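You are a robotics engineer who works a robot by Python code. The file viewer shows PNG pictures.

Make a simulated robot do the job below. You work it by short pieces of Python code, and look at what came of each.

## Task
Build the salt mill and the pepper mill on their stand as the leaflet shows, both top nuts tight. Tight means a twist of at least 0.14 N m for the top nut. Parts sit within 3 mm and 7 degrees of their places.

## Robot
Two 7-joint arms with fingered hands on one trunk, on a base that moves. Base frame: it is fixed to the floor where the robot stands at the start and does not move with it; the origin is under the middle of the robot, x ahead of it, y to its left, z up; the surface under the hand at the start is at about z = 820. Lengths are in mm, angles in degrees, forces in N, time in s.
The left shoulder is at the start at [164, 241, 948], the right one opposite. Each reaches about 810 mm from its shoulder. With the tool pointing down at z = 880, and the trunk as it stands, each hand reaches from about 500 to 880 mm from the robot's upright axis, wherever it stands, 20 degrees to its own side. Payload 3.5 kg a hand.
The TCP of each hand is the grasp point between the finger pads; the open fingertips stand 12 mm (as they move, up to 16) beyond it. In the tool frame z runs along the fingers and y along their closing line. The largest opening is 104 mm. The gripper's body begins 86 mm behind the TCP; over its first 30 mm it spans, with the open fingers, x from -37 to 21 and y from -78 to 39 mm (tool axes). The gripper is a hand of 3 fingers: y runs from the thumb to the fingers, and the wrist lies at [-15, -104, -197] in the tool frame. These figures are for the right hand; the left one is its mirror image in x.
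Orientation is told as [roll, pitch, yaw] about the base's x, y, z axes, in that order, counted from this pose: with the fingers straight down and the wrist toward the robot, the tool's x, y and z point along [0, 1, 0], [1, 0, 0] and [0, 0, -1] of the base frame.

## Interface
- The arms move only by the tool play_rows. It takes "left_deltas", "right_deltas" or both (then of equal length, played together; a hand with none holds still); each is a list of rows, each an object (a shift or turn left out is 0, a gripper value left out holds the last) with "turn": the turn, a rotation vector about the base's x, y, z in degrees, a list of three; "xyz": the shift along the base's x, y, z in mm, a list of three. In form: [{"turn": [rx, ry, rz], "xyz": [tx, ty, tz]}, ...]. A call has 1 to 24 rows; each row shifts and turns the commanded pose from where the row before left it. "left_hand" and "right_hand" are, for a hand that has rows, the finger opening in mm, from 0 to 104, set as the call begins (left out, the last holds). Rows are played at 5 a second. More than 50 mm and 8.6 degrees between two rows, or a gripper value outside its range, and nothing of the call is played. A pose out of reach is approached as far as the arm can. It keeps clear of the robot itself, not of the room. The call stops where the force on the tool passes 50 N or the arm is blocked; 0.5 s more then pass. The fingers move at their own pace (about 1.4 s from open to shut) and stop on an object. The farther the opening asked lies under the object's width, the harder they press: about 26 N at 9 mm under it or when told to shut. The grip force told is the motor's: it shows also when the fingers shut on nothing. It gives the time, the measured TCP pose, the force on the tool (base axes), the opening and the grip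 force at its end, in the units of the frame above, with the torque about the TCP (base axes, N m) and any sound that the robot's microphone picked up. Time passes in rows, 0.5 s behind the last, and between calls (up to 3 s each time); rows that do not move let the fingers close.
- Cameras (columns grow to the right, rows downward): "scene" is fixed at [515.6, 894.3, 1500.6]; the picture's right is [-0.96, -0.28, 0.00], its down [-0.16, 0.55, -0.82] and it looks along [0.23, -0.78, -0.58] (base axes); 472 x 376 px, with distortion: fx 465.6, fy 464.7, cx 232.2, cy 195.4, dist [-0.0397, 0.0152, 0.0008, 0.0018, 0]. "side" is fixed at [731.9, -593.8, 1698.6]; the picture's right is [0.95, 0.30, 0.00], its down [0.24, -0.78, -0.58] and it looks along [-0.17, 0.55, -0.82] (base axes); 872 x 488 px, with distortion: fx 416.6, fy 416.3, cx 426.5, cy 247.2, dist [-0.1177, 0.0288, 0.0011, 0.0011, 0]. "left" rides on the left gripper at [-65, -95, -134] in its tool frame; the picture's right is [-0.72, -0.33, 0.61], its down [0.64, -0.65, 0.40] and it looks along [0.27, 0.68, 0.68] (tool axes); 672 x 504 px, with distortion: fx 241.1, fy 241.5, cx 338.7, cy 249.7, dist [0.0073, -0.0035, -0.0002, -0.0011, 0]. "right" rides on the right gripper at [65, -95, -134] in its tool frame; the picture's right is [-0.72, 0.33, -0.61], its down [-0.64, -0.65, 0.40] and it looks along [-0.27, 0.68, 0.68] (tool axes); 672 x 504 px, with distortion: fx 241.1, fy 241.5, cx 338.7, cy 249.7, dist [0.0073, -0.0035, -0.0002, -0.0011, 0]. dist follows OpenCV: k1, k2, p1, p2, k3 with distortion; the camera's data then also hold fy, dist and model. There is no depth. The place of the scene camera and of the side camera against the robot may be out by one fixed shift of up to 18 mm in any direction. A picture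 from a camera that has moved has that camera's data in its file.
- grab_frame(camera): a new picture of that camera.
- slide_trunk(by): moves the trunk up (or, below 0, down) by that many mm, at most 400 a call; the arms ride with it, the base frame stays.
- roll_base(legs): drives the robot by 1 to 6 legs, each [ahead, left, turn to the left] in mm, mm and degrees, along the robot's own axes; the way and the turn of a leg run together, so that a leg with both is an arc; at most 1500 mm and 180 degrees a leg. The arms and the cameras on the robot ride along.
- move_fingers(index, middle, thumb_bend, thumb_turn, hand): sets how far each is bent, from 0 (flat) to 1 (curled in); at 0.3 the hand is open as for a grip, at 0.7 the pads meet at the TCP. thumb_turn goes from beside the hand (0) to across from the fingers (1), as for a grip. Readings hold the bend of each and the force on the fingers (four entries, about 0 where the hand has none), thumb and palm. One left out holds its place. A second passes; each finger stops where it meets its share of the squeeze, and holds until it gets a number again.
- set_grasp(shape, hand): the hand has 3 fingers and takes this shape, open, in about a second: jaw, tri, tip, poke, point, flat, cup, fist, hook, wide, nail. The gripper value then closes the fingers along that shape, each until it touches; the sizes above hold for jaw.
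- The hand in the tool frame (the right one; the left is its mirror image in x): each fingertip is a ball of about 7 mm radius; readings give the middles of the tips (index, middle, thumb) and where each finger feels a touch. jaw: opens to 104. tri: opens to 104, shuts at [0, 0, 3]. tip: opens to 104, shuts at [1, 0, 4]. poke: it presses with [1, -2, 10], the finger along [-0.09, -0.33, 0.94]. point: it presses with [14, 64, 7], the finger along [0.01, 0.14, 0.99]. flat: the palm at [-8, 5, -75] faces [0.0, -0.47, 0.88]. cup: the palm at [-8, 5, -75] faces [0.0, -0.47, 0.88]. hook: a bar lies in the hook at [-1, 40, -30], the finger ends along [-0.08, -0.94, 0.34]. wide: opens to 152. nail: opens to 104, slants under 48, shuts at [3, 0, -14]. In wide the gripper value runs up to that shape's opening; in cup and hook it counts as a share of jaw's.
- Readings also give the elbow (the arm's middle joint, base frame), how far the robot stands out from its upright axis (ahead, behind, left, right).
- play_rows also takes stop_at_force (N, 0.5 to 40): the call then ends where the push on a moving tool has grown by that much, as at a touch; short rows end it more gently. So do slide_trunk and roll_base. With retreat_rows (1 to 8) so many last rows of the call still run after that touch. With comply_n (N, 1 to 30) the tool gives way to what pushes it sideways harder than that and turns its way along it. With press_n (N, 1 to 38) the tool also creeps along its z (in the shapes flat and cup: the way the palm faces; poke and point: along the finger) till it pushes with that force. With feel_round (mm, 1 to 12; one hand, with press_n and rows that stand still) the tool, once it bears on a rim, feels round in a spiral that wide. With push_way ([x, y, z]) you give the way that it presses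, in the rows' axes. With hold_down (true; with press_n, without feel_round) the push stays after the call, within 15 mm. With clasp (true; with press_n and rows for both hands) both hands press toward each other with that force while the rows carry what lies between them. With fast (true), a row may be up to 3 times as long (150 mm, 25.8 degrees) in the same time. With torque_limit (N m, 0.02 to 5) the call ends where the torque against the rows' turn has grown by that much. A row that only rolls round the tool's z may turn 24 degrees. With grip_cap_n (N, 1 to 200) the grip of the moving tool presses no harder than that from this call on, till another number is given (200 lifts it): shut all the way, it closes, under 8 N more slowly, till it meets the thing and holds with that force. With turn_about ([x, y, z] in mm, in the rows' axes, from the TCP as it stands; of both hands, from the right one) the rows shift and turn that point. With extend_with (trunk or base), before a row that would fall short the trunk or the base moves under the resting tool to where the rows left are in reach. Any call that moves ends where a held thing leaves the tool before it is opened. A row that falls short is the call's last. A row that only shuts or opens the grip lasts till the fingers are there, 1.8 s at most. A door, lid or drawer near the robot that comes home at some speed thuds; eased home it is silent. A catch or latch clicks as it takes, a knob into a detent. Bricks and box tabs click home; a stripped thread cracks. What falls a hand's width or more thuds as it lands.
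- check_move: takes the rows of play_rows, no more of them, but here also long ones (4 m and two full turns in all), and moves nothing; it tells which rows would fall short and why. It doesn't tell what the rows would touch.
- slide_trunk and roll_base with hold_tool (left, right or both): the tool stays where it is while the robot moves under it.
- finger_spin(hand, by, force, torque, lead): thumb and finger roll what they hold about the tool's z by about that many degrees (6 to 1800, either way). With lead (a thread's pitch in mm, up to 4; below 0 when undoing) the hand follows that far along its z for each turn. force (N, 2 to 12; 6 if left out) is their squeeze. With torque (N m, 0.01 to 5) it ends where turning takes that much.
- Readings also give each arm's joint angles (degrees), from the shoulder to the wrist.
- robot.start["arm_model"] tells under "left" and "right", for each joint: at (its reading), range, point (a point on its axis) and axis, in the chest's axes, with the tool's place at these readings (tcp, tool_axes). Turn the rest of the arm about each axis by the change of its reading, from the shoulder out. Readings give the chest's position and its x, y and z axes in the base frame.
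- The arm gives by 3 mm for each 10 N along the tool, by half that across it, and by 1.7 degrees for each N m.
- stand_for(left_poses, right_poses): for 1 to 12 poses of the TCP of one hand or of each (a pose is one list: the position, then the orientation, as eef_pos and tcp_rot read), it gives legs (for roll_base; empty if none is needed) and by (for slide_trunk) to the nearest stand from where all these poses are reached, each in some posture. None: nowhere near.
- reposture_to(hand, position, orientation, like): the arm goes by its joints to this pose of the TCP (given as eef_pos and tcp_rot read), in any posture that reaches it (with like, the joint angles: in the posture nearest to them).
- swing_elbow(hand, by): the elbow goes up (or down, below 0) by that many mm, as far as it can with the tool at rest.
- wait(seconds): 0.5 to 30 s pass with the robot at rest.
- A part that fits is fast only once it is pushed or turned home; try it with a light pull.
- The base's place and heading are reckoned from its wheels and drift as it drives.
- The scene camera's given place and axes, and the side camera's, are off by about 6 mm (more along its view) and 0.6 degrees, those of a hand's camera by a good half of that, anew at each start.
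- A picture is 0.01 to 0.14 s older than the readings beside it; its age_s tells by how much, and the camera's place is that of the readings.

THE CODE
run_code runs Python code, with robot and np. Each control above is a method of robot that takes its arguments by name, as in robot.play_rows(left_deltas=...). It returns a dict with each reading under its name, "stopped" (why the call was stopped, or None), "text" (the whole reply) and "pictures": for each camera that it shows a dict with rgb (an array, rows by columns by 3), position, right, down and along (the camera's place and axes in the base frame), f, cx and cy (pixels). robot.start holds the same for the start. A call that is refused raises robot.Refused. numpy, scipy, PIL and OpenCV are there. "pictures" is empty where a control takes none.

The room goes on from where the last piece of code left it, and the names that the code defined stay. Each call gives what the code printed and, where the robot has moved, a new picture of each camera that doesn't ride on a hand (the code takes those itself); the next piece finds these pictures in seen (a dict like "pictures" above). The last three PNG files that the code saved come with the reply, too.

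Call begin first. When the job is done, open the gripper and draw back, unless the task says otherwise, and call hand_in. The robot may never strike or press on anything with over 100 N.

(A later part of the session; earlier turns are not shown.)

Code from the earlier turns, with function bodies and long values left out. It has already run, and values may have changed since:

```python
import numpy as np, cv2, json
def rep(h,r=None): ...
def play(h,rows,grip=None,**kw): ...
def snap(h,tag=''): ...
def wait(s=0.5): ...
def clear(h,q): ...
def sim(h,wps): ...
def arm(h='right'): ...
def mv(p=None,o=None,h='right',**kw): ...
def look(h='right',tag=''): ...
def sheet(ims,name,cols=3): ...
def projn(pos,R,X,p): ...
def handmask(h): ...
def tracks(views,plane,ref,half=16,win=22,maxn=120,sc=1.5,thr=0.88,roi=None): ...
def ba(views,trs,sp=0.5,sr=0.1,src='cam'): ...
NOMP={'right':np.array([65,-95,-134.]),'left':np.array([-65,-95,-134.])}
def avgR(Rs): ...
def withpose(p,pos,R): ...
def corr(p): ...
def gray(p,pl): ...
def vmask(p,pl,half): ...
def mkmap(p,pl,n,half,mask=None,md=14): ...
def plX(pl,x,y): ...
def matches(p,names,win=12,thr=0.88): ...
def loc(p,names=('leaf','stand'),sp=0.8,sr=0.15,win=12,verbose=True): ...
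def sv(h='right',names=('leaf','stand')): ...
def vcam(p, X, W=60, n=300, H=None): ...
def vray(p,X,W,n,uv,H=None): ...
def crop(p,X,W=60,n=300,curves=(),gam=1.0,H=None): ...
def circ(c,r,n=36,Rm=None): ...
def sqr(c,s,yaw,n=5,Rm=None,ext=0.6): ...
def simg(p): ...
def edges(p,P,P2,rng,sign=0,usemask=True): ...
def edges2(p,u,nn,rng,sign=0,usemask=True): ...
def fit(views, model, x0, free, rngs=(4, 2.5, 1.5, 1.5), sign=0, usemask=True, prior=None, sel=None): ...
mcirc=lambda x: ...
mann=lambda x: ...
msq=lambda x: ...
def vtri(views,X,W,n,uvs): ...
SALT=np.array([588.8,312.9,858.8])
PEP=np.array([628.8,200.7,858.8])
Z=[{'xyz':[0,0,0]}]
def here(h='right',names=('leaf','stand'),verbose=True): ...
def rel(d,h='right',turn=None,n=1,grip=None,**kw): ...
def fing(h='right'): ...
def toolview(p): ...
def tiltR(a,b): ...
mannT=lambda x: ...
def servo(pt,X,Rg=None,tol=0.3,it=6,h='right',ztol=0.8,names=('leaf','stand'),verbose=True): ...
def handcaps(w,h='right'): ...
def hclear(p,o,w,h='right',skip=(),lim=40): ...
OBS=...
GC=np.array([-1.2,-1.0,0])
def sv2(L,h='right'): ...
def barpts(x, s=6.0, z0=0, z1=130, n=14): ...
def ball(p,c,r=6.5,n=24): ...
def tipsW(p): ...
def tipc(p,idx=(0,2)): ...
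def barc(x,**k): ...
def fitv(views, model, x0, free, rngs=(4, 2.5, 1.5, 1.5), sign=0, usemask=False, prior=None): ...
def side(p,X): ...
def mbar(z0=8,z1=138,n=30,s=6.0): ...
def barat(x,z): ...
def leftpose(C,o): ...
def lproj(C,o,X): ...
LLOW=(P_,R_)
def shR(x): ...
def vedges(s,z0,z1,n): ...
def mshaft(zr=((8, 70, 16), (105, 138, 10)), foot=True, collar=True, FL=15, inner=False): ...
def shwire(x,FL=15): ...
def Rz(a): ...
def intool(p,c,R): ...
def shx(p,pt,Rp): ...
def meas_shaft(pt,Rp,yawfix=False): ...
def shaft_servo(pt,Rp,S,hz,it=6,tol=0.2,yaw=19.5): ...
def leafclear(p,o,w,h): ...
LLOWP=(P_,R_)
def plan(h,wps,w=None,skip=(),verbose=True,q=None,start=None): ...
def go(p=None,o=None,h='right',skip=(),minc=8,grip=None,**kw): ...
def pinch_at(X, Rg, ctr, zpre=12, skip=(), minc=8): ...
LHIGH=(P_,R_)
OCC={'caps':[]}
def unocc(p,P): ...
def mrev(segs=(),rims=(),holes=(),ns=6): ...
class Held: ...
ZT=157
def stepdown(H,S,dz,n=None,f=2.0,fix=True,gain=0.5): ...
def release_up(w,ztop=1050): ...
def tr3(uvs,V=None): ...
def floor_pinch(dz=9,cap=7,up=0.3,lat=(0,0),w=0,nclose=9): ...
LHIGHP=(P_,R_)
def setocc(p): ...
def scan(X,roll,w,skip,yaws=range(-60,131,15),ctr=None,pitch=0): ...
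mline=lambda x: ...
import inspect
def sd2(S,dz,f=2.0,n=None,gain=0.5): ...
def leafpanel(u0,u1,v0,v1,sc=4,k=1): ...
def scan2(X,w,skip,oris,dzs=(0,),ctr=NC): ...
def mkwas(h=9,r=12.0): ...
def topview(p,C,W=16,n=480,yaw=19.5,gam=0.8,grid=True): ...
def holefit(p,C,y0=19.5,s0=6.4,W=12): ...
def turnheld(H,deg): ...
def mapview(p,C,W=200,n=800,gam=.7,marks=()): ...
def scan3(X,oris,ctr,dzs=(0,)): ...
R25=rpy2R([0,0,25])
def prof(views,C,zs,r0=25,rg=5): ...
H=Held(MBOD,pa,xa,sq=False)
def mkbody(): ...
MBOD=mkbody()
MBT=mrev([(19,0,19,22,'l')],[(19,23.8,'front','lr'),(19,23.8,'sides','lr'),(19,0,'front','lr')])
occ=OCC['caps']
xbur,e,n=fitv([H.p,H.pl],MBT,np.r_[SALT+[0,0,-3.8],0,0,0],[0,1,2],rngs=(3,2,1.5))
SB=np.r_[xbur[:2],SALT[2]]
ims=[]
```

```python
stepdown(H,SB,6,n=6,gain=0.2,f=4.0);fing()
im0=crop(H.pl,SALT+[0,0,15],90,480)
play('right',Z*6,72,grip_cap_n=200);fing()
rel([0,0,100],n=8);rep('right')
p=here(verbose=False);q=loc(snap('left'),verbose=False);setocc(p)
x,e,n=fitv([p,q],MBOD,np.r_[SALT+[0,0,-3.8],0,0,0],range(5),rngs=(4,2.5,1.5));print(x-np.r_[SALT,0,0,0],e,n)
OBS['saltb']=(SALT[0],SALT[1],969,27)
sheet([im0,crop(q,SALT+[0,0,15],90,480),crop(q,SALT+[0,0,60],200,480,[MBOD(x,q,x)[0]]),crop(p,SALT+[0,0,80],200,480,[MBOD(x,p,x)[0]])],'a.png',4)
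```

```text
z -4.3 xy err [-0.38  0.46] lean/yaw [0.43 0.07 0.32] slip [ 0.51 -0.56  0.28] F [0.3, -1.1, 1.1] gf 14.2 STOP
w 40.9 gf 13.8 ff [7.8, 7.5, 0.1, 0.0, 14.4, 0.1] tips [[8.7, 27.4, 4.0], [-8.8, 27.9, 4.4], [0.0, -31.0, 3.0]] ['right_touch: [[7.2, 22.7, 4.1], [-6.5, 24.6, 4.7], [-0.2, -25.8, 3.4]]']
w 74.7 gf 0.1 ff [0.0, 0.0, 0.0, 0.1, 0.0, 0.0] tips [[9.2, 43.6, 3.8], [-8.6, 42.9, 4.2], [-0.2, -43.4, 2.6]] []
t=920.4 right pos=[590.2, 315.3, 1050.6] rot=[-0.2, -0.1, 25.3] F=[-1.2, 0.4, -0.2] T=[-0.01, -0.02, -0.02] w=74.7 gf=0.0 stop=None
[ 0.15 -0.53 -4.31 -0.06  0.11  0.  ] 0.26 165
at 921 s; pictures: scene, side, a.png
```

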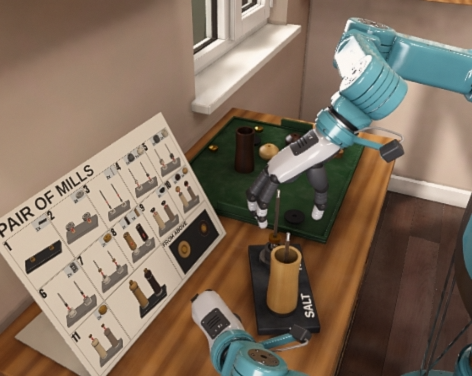

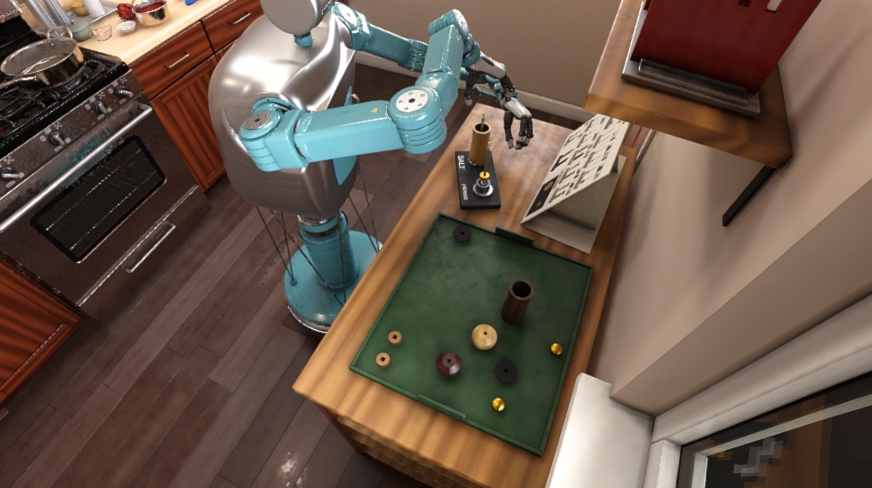

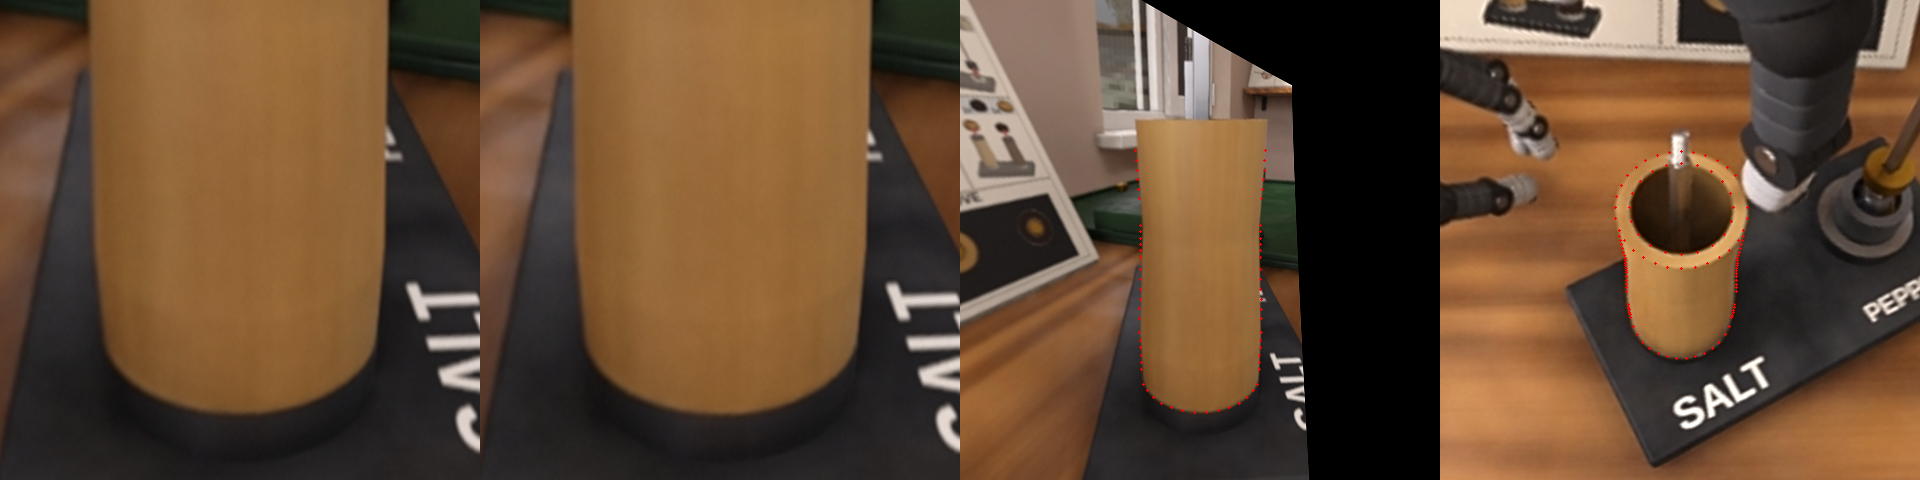

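```python
go([620,150,1075],R25)
go(*LHIGH,h='left');go(*LHIGHP,h='left');go(*LLOWP,h='left')
VB=[]
go([740,-60,1050],R25)
for P_ in ([815,-145,1000],[780,-170,990],[755,-160,975]):
    go(P_,R25);sv2(VB)
xb,e,n=fit(VB,mann,[782,-136,941,25.1,19.5],range(3),rngs=(8,6,4,2.5,1.5,1.5),usemask=False);print(xb,e,n)
OCC['caps']=[]
x,e,n=fitv(VB,MBOD,np.r_[xb[:2],828.4,0,0,0],[0,1,2],rngs=(4,2.5,1.5));print(x,e,n)
sheet([crop(p,[782,-136,900],170,600,[MBOD(x,p,x)[0]],gam=.6) for p in VB],'a.png',3)
```

```text
go right [620.5, 149.6, 1075.5] [0.1, 0.0, 24.7] F=[0.0, 0.0, -0.7] clr=40 elbow=[517.8, -181.8, 1211.9] w=74.7
go left [700.5, 359.7, 970.4] [-29.9, -24.8, -27.9] F=[0.0, -0.6, -0.4] clr=71 elbow=[338.2, 585.6, 1020.1] w=10.3
go left [743.1, 276.4, 974.5] [-29.9, -25.1, -32.3] F=[0.4, -0.1, -0.1] clr=51 elbow=[394.5, 520.7, 1033.5] w=10.3
go left [723.3, 302.9, 869.0] [-30.1, -25.3, -37.9] F=[0.2, -0.8, 0.1] clr=39 elbow=[380.5, 504.3, 997.3] w=10.3
go right [740.3, -59.9, 1049.3] [0.2, 0.0, 25.2] F=[0.0, -0.1, 0.7] clr=63 elbow=[450.5, -298.0, 1167.6] w=74.7
go right [813.4, -144.7, 999.5] [0.3, 0.1, 25.3] F=[-0.4, 0.0, 0.2] clr=44 elbow=[460.8, -286.7, 1150.0] w=74.7
go right [780.7, -169.3, 990.3] [0.0, 0.0, 24.7] F=[-0.7, -0.5, -0.5] clr=34 elbow=[432.2, -319.9, 1145.1] w=74.7
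go right [754.7, -160.9, 974.8] [-0.1, -0.1, 25.0] F=[-0.2, -0.1, 0.2] clr=19 elbow=[414.1, -333.5, 1139.9] w=74.7
[ 782.28 -135.21  942.96   25.1    19.5 ] 0.31265469505161403 212
[ 782.8  -135.22  829.44    0.      0.      0.  ] 0.44 322
at 931 s; pictures: scene, side, a.png
```

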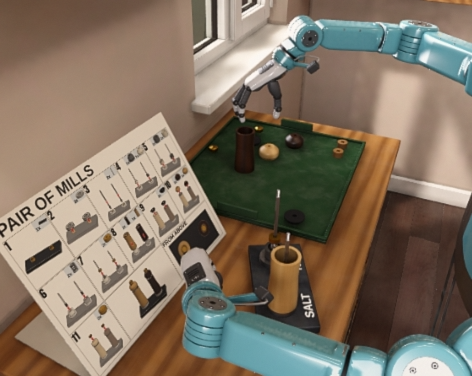

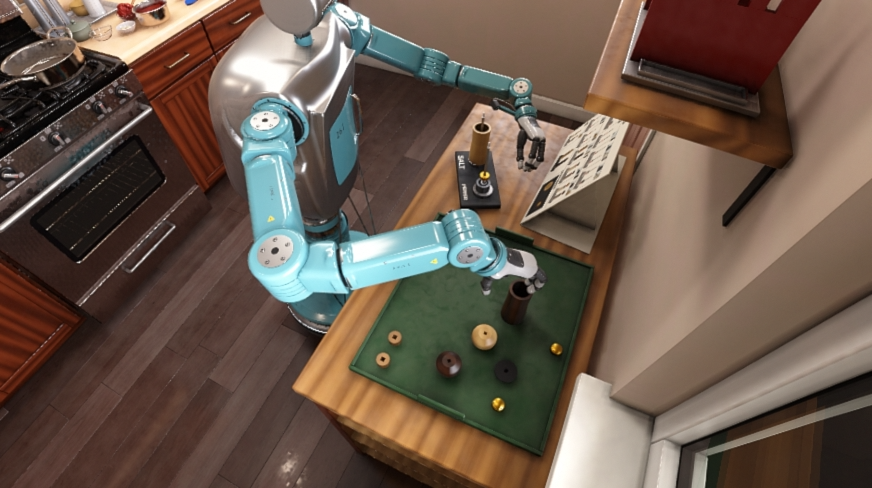

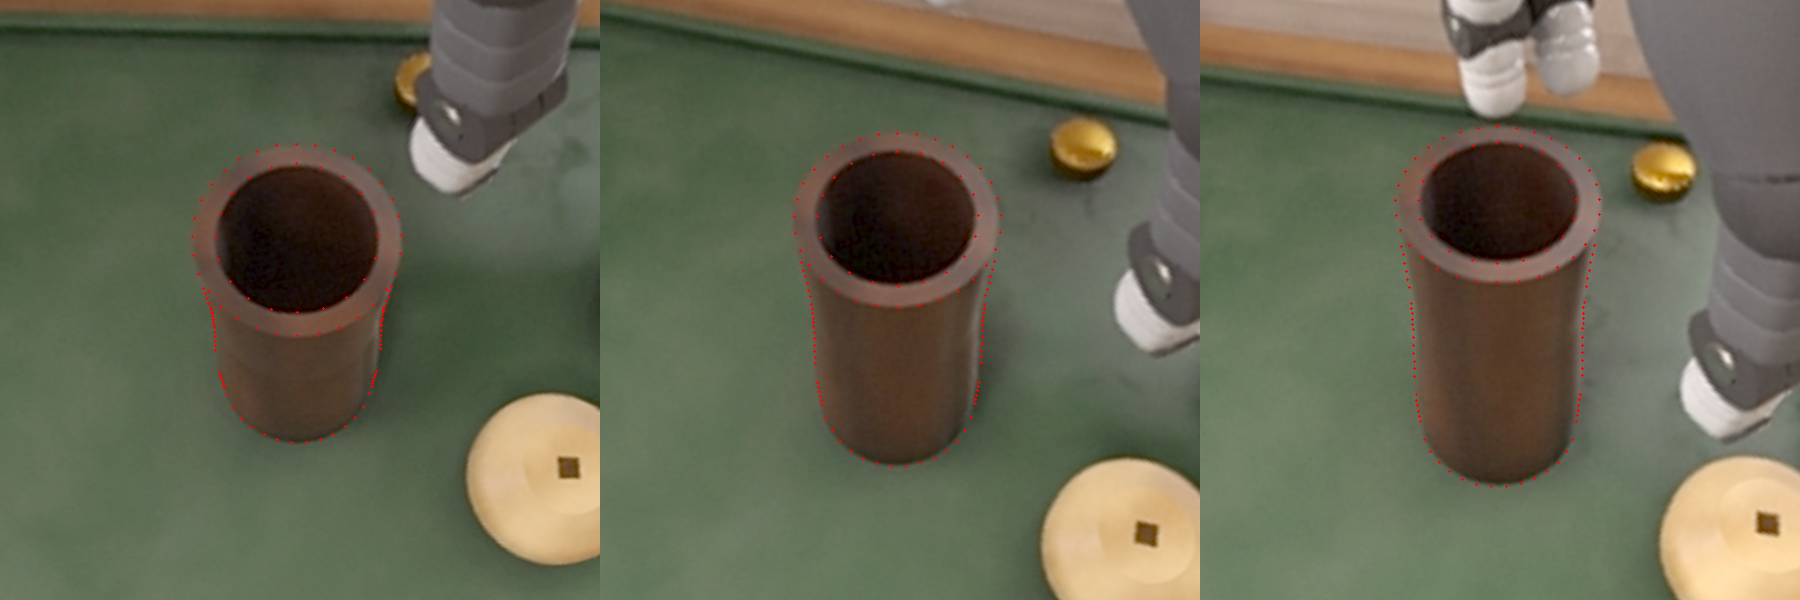

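```python
XB=np.r_[x[:2],941.5]
go(XB+[0,0,30]-R25@GC,R25,skip=('bodyD',),grip=72)
go(XB+[0,0,-11]-R25@GC,R25,skip=('bodyD',),step=8,stop_at_force=3)
wait(0.5);p=corr(snap('right'));setocc(p)
x,e,n=fitv([p],MBOD,np.r_[XB[:2],828.7,0,0,0],[0,1],rngs=(4,2.5,1.5));gc=p['tv']+p['Rv']@GC;print(x,e,n,'grasp centre',gc)
d=np.r_[x[:2]-gc[:2],928.5-gc[2]];assert np.linalg.norm(d)<6
rel(d*[0.8,0.8,1],n=2)
play('right',Z*10,0,grip_cap_n=5);fing()
play('right',Z*4,0,grip_cap_n=16);fing();rep('right')
wait(0.5);pa=corr(snap('right'));setocc(pa)
xa,e,n=fitv([pa],MBOD,x,[0,1,3,4],rngs=(4,2.5,1.5));print(xa,e,n)
rel([0,0,15],n=5);fing();wait(0.5);pb=corr(snap('right'));setocc(pb);rep('right')
H=Held(MBOD,pa,xa,sq=False)
x,e,n=fitv([pb],MBOD,shx(pb,H.pt,H.Rp),[0,1,2,3,4],rngs=(4,2.5,1.5),prior=[.05,.05,.3,.1,.1]);print(x,e,n,shx(pb,H.pt,H.Rp))
sheet([crop(q_,XB+[0,0,-30],150,600,[MBOD(x_,q_,x_)[0]],gam=.7) for q_,x_ in ((pa,xa),(pb,x))],'a.png',3)
```

```text
go right [783.5, -132.9, 973.6] [-0.1, 0.0, 25.1] F=[0.5, 0.4, 0.5] clr=139 elbow=[444.8, -307.6, 1140.4] w=74.7
go right [782.6, -135.0, 928.4] [-0.1, -0.1, 25.0] F=[0.0, 1.1, 0.4] clr=66 elbow=[441.0, -313.0, 1127.5] w=74.7
[ 783.33 -136.02  828.7     0.      0.      0.  ] 0.22 79 grasp centre [ 782.23 -136.18  929.05]
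w 43.9 gf 5.3 ff [2.2, 2.8, 0.1, 0.0, 4.8, 0.1] tips [[9.2, 26.2, 3.5], [-9.0, 27.2, 4.2], [-0.2, -33.5, 2.8]] ['right_touch: [[6.5, 21.6, 4.0], [-8.2, 22.5, 3.7], [-1.3, -28.0, 3.1]]']
w 41.3 gf 16.4 ff [6.8, 7.7, 0.1, 0.1, 15.2, 0.0] tips [[8.9, 25.0, 4.5], [-10.3, 25.6, 4.1], [-0.7, -33.8, 2.5]] ['right_touch: [[6.7, 21.1, 3.7], [-7.7, 22.1, 4.1], [-0.1, -28.1, 2.6]]']
t=939.2 right pos=[783.9, -133.5, 927.2] rot=[-0.1, -0.1, 25.0] F=[0.2, -0.6, 1.0] T=[0.03, -0.03, -0.02] w=41.3 gf=16.4 stop=None
[ 782.91 -135.96  828.7    -0.96   -0.18    0.  ] 0.19 77
w 41.3 gf 15.8 ff [6.8, 7.6, 0.0, 0.0, 15.3, 0.0] tips [[8.9, 25.0, 4.5], [-10.3, 25.6, 4.1], [-0.7, -33.8, 2.5]] ['right_touch: [[7.0, 20.7, 3.5], [-8.6, 22.4, 3.8], [0.1, -28.0, 3.3]]']
t=941.5 right pos=[784.3, -133.9, 943.0] rot=[-0.1, -0.2, 25.0] F=[0.1, -0.8, -1.3] T=[-0.02, -0.01, 0.02] w=41.3 gf=15.2 stop=None
[ 783.57 -136.8   843.5    -0.68   -0.07   -0.02] 0.21 77 [ 783.47 -136.66  843.99   -0.95   -0.26   -0.02]
at 942 s; pictures: scene, side, a.png
```

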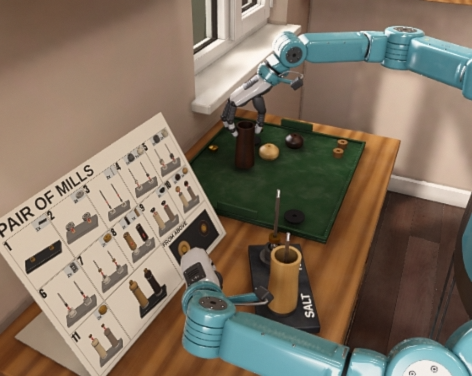

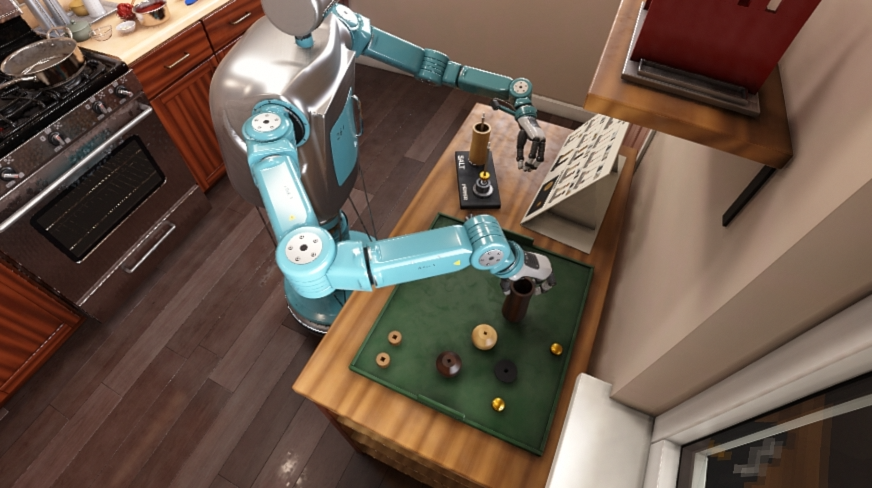

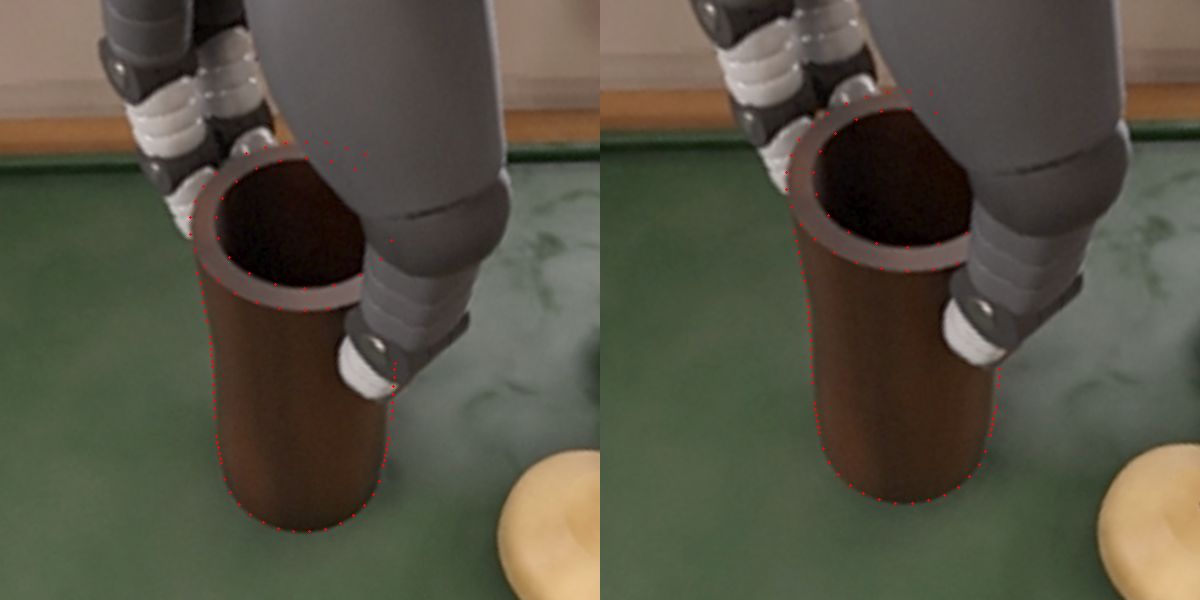

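```python
OBS.pop('bodyD',None)
go([740,-110,1030],R25)
go([650,40,1145],R25)
go(PEP+[0,0,ZT+20]-R25@H.pt,R25);fing()
H.p=here(verbose=False);setocc(H.p)
x,e,n=fitv([H.p],MBOD,shx(H.p,H.pt,H.Rp),[0,1,2,3,4],rngs=(4,2.5,1.5),prior=[.05,.05,.3,.1,.1]);print(x-np.r_[PEP,0,0,0],e,n)
assert np.linalg.norm(x[:2]-PEP[:2])<7
r=rel(np.r_[PEP[:2]-x[:2],-90],n=12,stop_at_force=2.5);rep('right')
H.meas(rngs=(6,4,2.5,1.5));print(H.x-np.r_[PEP,0,0,0],H.e,H.n)
occ=OCC['caps'];OCC['caps']=[]
xbur,e,n=fitv([H.p,H.pl],MBT,np.r_[PEP+[0,0,-3.8],0,0,0],[0,1,2],rngs=(3,2,1.5));print('burr',xbur[:3]-PEP,e,n);OCC['caps']=occ
sheet([crop(q_,PEP+[0,0,zz],W_,480,[MBOD(H.x,q_,H.x)[0],MBT(xbur,q_,xbur)[0]],gam=.7) for q_ in (H.p,H.pl) for zz,W_ in ((100,200),(15,70))],'a.png',4)
```

```text
go right [740.1, -110.4, 1030.6] [0.2, 0.0, 25.0] F=[0.3, 0.4, -0.8] clr=95 elbow=[427.5, -322.4, 1158.3] w=41.4
go right [648.8, 40.4, 1144.2] [0.1, 0.1, 25.0] F=[0.0, -0.3, -0.7] clr=187 elbow=[479.5, -254.1, 1221.6] w=40.9
go right [629.5, 204.3, 1134.5] [-0.3, 0.3, 24.9] F=[-0.5, -1.8, -0.2] clr=209 elbow=[522.1, -118.9, 1250.2] w=40.9
w 40.9 gf 15.8 ff [7.9, 9.0, 0.1, 0.0, 15.7, 0.0] tips [[8.9, 25.0, 4.5], [-7.1, 25.8, 3.5], [1.4, -33.4, 2.8]] ['right_touch: [[7.2, 21.0, 4.4], [-8.4, 22.2, 4.1], [-0.5, -27.7, 2.6]]']
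[  1.11  -0.54 175.67  -0.49   1.22  -0.08] 0.16 71
t=950.1 right pos=[629.8, 202.6, 1045.4] rot=[-0.2, 0.2, 25.0] F=[0.6, 0.8, -0.3] T=[0.01, 0.0, -0.01] w=40.9 gf=16.0 stop=None
[-0.56 -1.65 89.18 -1.21  1.15 -0.08] 0.29 92
burr [-0.31 -0.42 -4.54] 0.18 57
at 951 s; pictures: scene, side, a.png
```

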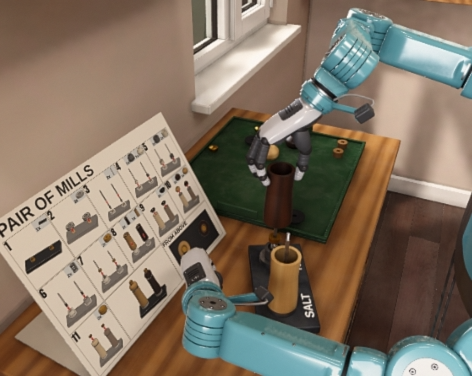

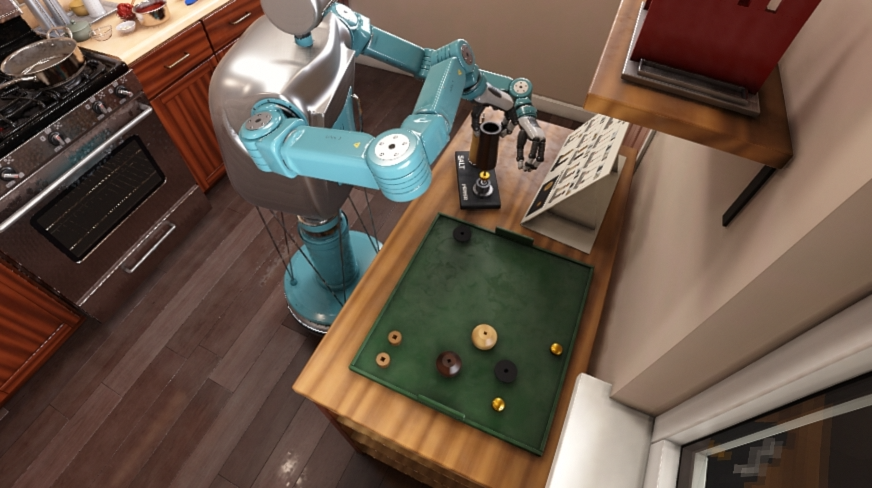

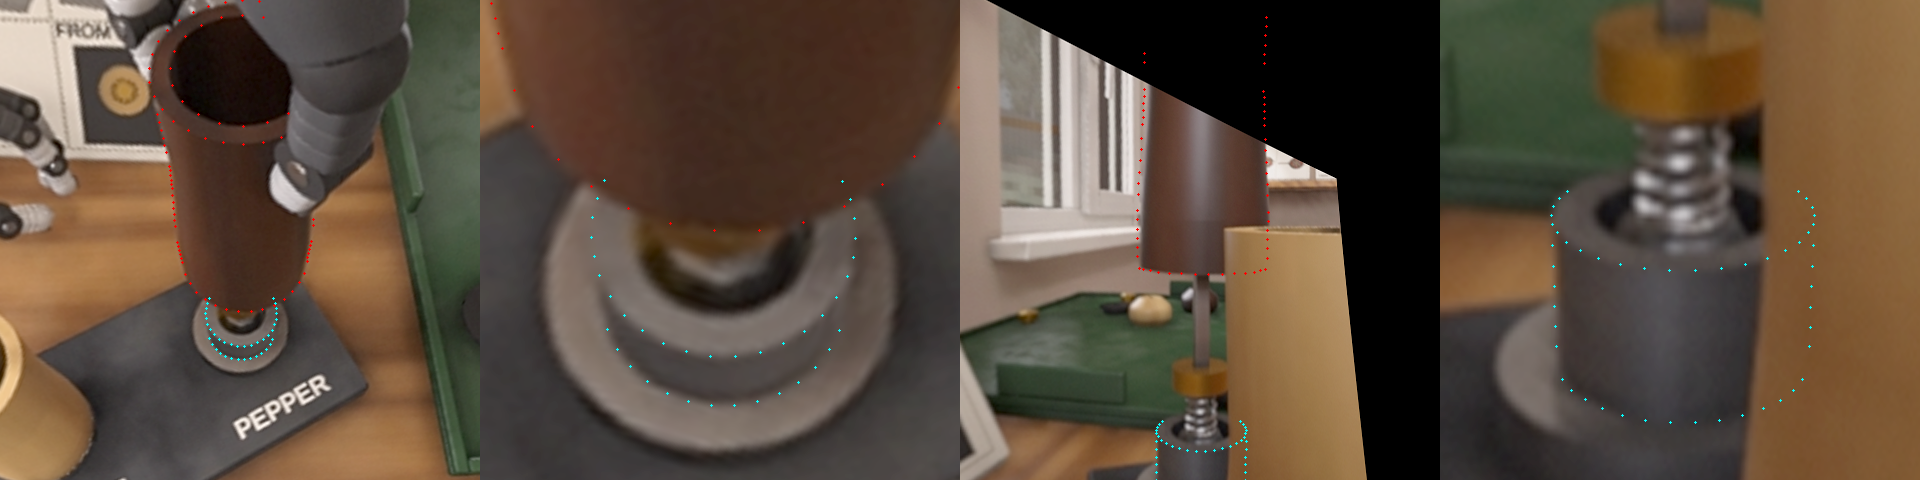

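```python
LLOWP2=(LLOWP[0]+np.array([16,-12,0]),Rz(-10)@LLOWP[1])
go(*LLOWP2,h='left')
def mkbody(d=0):
    pr=[(27.1,1,27.1,26),(27.1,26,25.1,56),(25.1,56,24.3,74),(24.3,80,25.0,104)]
    return mrev([(s[0]+d,s[1],s[2]+d,s[3],'lr') for s in pr],[(25.1+d,112.8,'all','r'),(19.5,112.8,'in','r'),(27.1+d,0,'front','lr')],ns=6)
MBODD=mkbody(-0.45);H.model=MBODD
H.meas(rngs=(4,2.5,1.5));print(H.x-np.r_[PEP,0,0,0],H.e,H.n)
occ=OCC['caps'];OCC['caps']=[]
xbur,e,n=fitv([H.p,H.pl],MBT,np.r_[PEP+[0,0,-3.8],0,0,0],[0,1,2],rngs=(3,2,1.5));print('burr',xbur[:3]-PEP,e,n);OCC['caps']=occ
sheet([crop(q_,PEP+[0,0,zz],W_,480,[MBODD(H.x,q_,H.x)[0],MBT(xbur,q_,xbur)[0]],gam=.7) for q_ in (H.p,H.pl) for zz,W_ in ((100,200),(15,70))],'a.png',4)
```

```text
plan [739. 293. 871.] err 13.0 q [ 82.   1. -43.   2. 113. -77. -74.] {'leaf': 33}
Traceback (most recent call last):
  File "code174", line 2, in <module>
    go(*LLOWP2,h='left')
    ~~^^^^^^^^^^^^^^^^^^
  File "code66", line 25, in go
    plan(h,[(p,o)],None,skip);raise RuntimeError(f'guard: clearance {c} ik {e}')
                              ^^^^^^^^^^^^^^^^^^^^^^^^^^^^^^^^^^^^^^^^^^^^^^^^^^
RuntimeError: guard: clearance 33 ik 12.958573809152332
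at 951 s; pictures: none, as the robot has not moved
```

```python
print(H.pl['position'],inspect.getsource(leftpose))
for dx,dy,dz,dyaw in [(18,0,0,0),(18,5,10,4),(22,10,15,6),(20,15,10,3),(25,15,20,8)]:
    P_,R_=LLOWP[0]+np.array([dx,dy,dz]),Rz(dyaw)@LLOWP[1]
    print(dx,dy,dz,dyaw,plan('left',[(P_,R_)],verbose=False),P_+R_@NOMP['left'])
```

```text
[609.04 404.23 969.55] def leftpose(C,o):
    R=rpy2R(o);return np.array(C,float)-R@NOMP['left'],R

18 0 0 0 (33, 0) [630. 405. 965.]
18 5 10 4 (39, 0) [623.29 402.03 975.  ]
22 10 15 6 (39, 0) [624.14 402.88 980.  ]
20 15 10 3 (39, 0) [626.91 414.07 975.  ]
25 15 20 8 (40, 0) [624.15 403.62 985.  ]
at 951 s; pictures: none, as the robot has not moved
```

```python
LLOWP2=(LLOWP[0]+np.array([26,4,4]),LLOWP[1])
go(*LLOWP2,h='left')
def mkbody(d=0):
    pr=[(27.1,1,27.1,26),(27.1,26,25.1,56),(25.1,56,24.3,74),(24.3,80,25.0,104)]
    return mrev([(s[0]+d,s[1],s[2]+d,s[3],'lr') for s in pr],[(25.1+d,112.8,'all','r'),(19.5,112.8,'in','r'),(27.1+d,0,'front','lr')],ns=6)
MBODD=mkbody(-0.45);H.model=MBODD
H.meas(rngs=(4,2.5,1.5));print(H.x-np.r_[PEP,0,0,0],H.e,H.n)
occ=OCC['caps'];OCC['caps']=[]
xbur,e,n=fitv([H.p,H.pl],MBT,np.r_[PEP+[0,0,-3.8],0,0,0],[0,1,2],rngs=(3,2,1.5));print('burr',xbur[:3]-PEP,e,n);OCC['caps']=occ
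sheet([crop(q_,PEP+[0,0,zz],W_,480,[MBODD(H.x,q_,H.x)[0],MBT(xbur,q_,xbur)[0]],gam=.7) for q_ in (H.p,H.pl) for zz,W_ in ((100,200),(15,70))],'a.png',4)
```

```text
go left [747.8, 311.9, 874.2] [-30.2, -25.1, -37.9] F=[-0.2, 0.3, -1.3] clr=29 elbow=[413.6, 478.0, 1024.7] w=10.3
[-1.45 -1.29 89.26 -1.01  1.08 -0.05] 0.16 107
burr [-0.54 -0.31 -4.04] 0.21 78
at 952 s; pictures: scene, side, a.png
```

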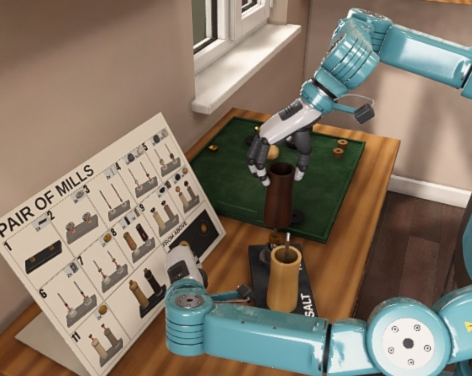

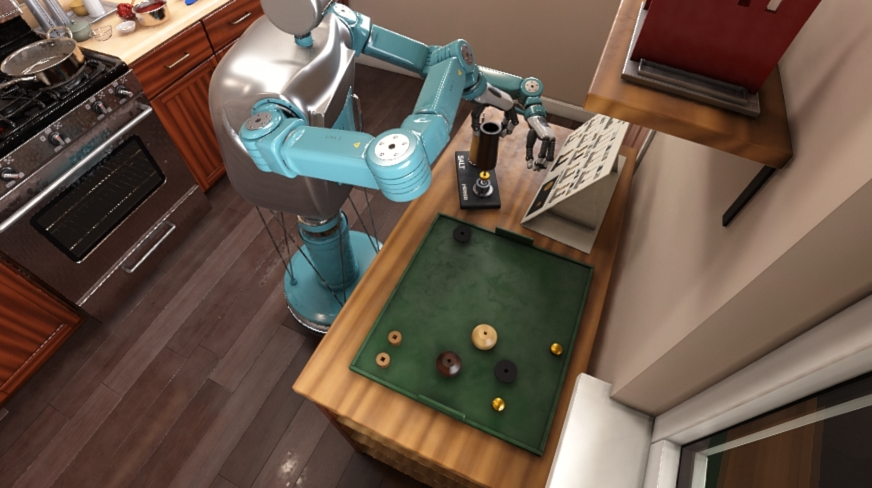

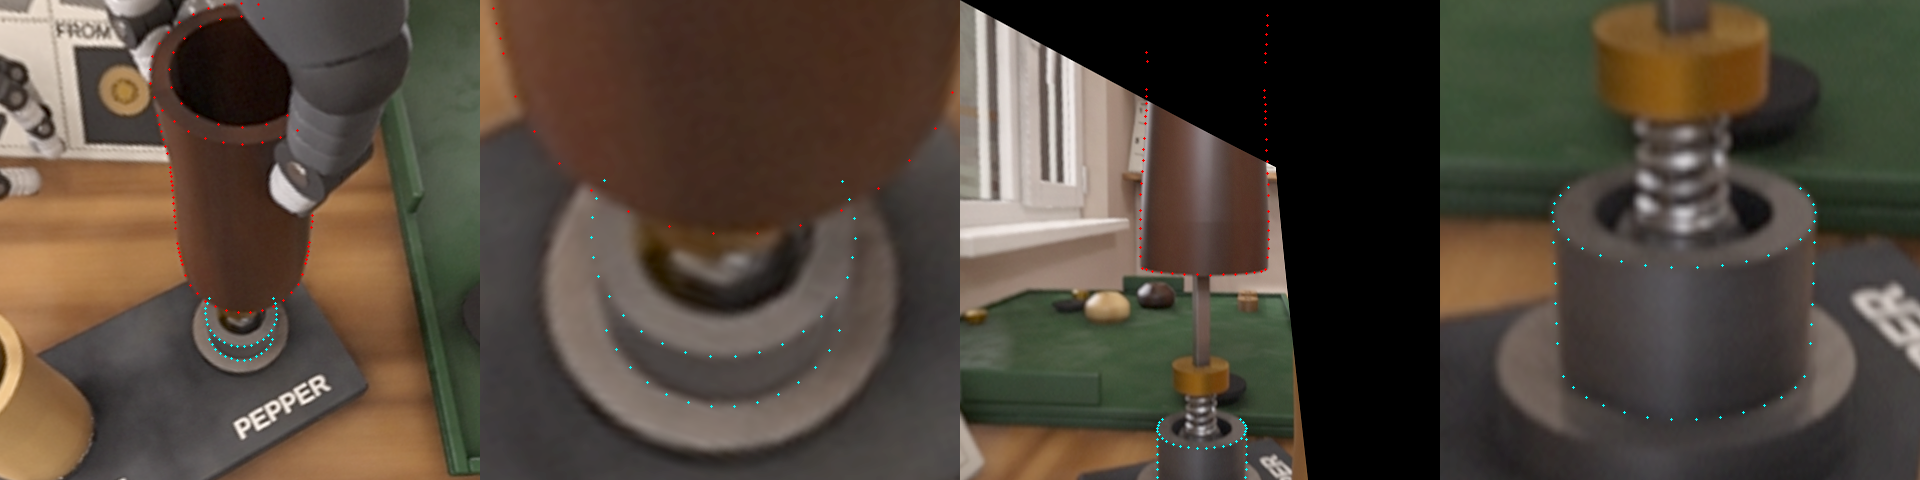

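```python
SB=np.r_[xbur[:2],PEP[2]]
H.servo(SB+[0,0,62],it=1,atol=0.7)
r=rel([0,0,-32],n=8,stop_at_force=2.5);rep('right')
H.servo(SB+[0,0,24],it=4,atol=0.7,tol=0.3)
H.show(W=90,dz=10,name='b.png',gam=.7)
ims=[]
for dz in (3,3,4,8,7):
    ok=stepdown(H,SB,dz,gain=0.4,f=2.5)
    ims.append(crop(H.pl,PEP+[0,0,15],90,380,gam=.7))
    if not ok:break
sheet(ims,'a.png',5)
```

```text
0 [627.39 199.42 947.99  -0.92   1.04  -0.07] 0.17 109 err [  0.87   0.98 -27.19] rot [ 0.59  0.53 -0.  ]
  1 [628.61 200.69 920.75  -0.37  -0.12   0.02] 0.24 114 err [-0.35 -0.29  0.05] rot [-0.07  0.21  0.  ]
t=956.2 right pos=[630.2, 202.9, 985.7] rot=[0.7, 0.3, 25.2] F=[-0.1, 0.7, -0.5] T=[0.01, 0.0, 0.02] w=40.8 gf=16.2 stop=None
  0 [628.39 200.34 887.93  -0.09   0.34  -0.01] 0.27 124 err [-0.13  0.05 -5.13] rot [ 0.19  0.05 -0.  ]
  1 [628.45 200.3  883.89  -0.06   0.35   0.  ] 0.29 120 err [-0.2   0.09 -1.09] rot [0.2  0.03 0.  ]
  2 [628.47 200.22 882.84  -0.03   0.42   0.02] 0.28 123 err [-0.22  0.17 -0.04] rot [0.24 0.02 0.  ]
z 21.1 xy err [0.3  0.46] lean/yaw [ 0.5   0.63 -0.01] slip [-0.48 -0.17  0.06] F [1.2, -0.1, -0.1] gf 16.0 
z 18.5 xy err [-0.46  1.01] lean/yaw [-0.6   1.37  0.  ] slip [ 0.81 -1.02  0.18] F [0.5, -1.3, -1.3] gf 16.1 
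z 14.7 xy err [-0.72  0.76] lean/yaw [-0.74  1.06  0.02] slip [0.08 0.27 0.04] F [-0.7, 0.7, -0.2] gf 16.0 
z 6.5 xy err [-0.03  0.46] lean/yaw [-1.17  1.78  0.02] slip [ 0.19 -0.6   0.03] F [-0.2, 0.5, -0.3] gf 16.3 
z -0.5 xy err [-0.22  0.63] lean/yaw [-1.03  1.83  0.01] slip [ 0.04 -0.26 -0.16] F [0.3, 0.3, -0.8] gf 16.3
at 966 s; pictures: scene, side, b.png, a.png
```

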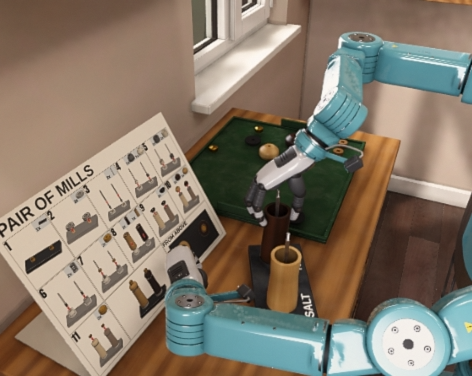

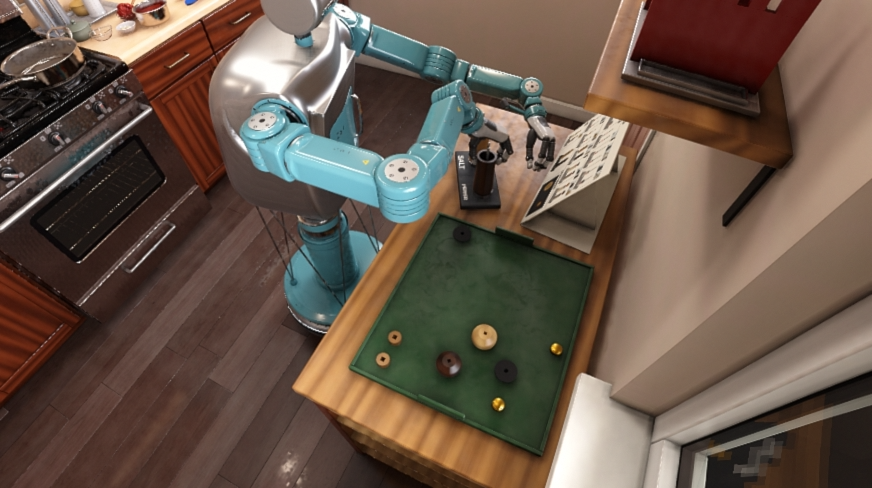

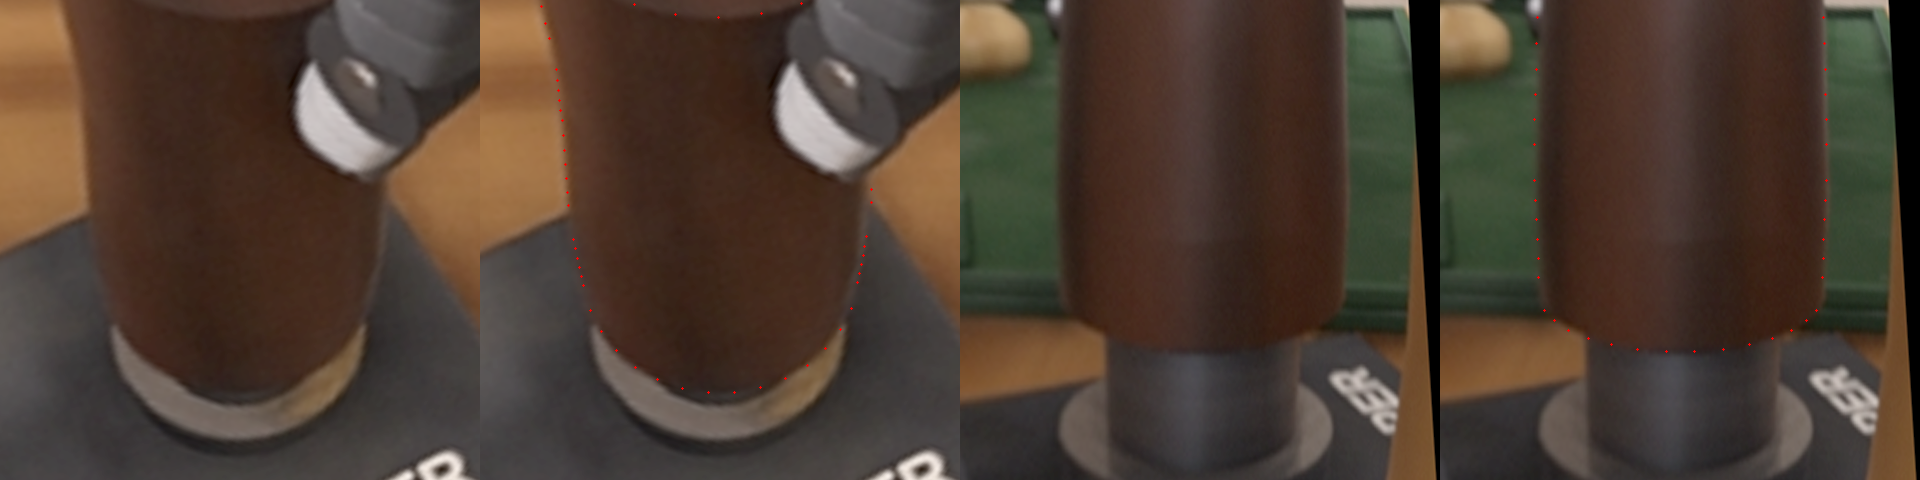

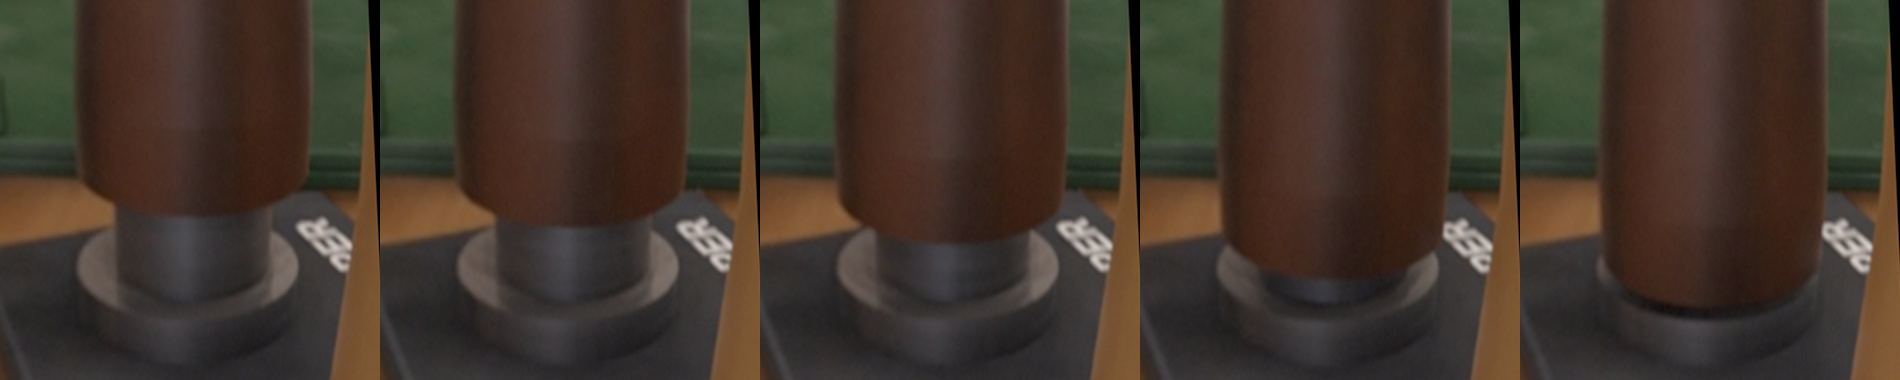

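```python
print(shR(H.x)@[0,0,100]);top=shR(H.x)@[0,0,100]
rel([-top[0]*.8,-top[1]*.8,0],n=3,stop_at_force=4);H.meas();print(H.x-np.r_[PEP,0,0,0])
stepdown(H,SB,6,n=6,gain=0.0,f=4.0);fing()
im0=crop(H.pl,PEP+[0,0,15],90,480,gam=.7)
play('right',Z*6,72,grip_cap_n=200);fing()
rel([0,0,100],n=8);rep('right')
p=here(verbose=False);q=loc(snap('left'),verbose=False);setocc(p)
x,e,n=fitv([p,q],MBODD,np.r_[PEP+[0,0,-3.8],0,0,0],range(5),rngs=(4,2.5,1.5));print(x-np.r_[PEP,0,0,0],e,n)
OBS['pepb']=(PEP[0],PEP[1],969,27)
sheet([im0,crop(q,PEP+[0,0,15],90,480,gam=.7),crop(q,PEP+[0,0,60],200,480,[MBODD(x,q,x)[0]]),crop(p,PEP+[0,0,80],200,480,[MBODD(x,p,x)[0]])],'a.png',4)
```

```text
[-1.03  1.83 99.98]
[-0.34 -1.45 -1.01 -0.34  0.3  -0.  ]
z -4.7 xy err [-0.45  1.05] lean/yaw [-0.28  0.08 -0.01] slip [0.06 0.09 0.22] F [0.8, 0.1, 0.7] gf 16.3 
w 40.4 gf 16.2 ff [7.2, 10.6, 0.0, 0.0, 16.7, 0.0] tips [[8.6, 23.5, 4.0], [-9.4, 25.3, 3.8], [-0.1, -33.1, 3.1]] ['right_touch: [[6.9, 20.1, 4.1], [-8.1, 20.8, 3.4], [-1.1, -28.5, 2.7]]']
w 74.7 gf 0.0 ff [0.0, 0.0, 0.0, 0.0, 0.1, 0.0] tips [[9.0, 43.6, 4.2], [-9.2, 42.9, 4.1], [-0.8, -44.4, 2.3]] []
t=973.4 right pos=[630.4, 203.8, 1048.6] rot=[0.6, 0.3, 25.2] F=[-0.4, -0.2, 0.5] T=[-0.02, 0.01, -0.01] w=74.7 gf=0.1 stop=None
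[-0.31 -1.51 -4.78  0.05  0.2   0.  ] 0.24 149
at 974 s; pictures: scene, side, a.png
```

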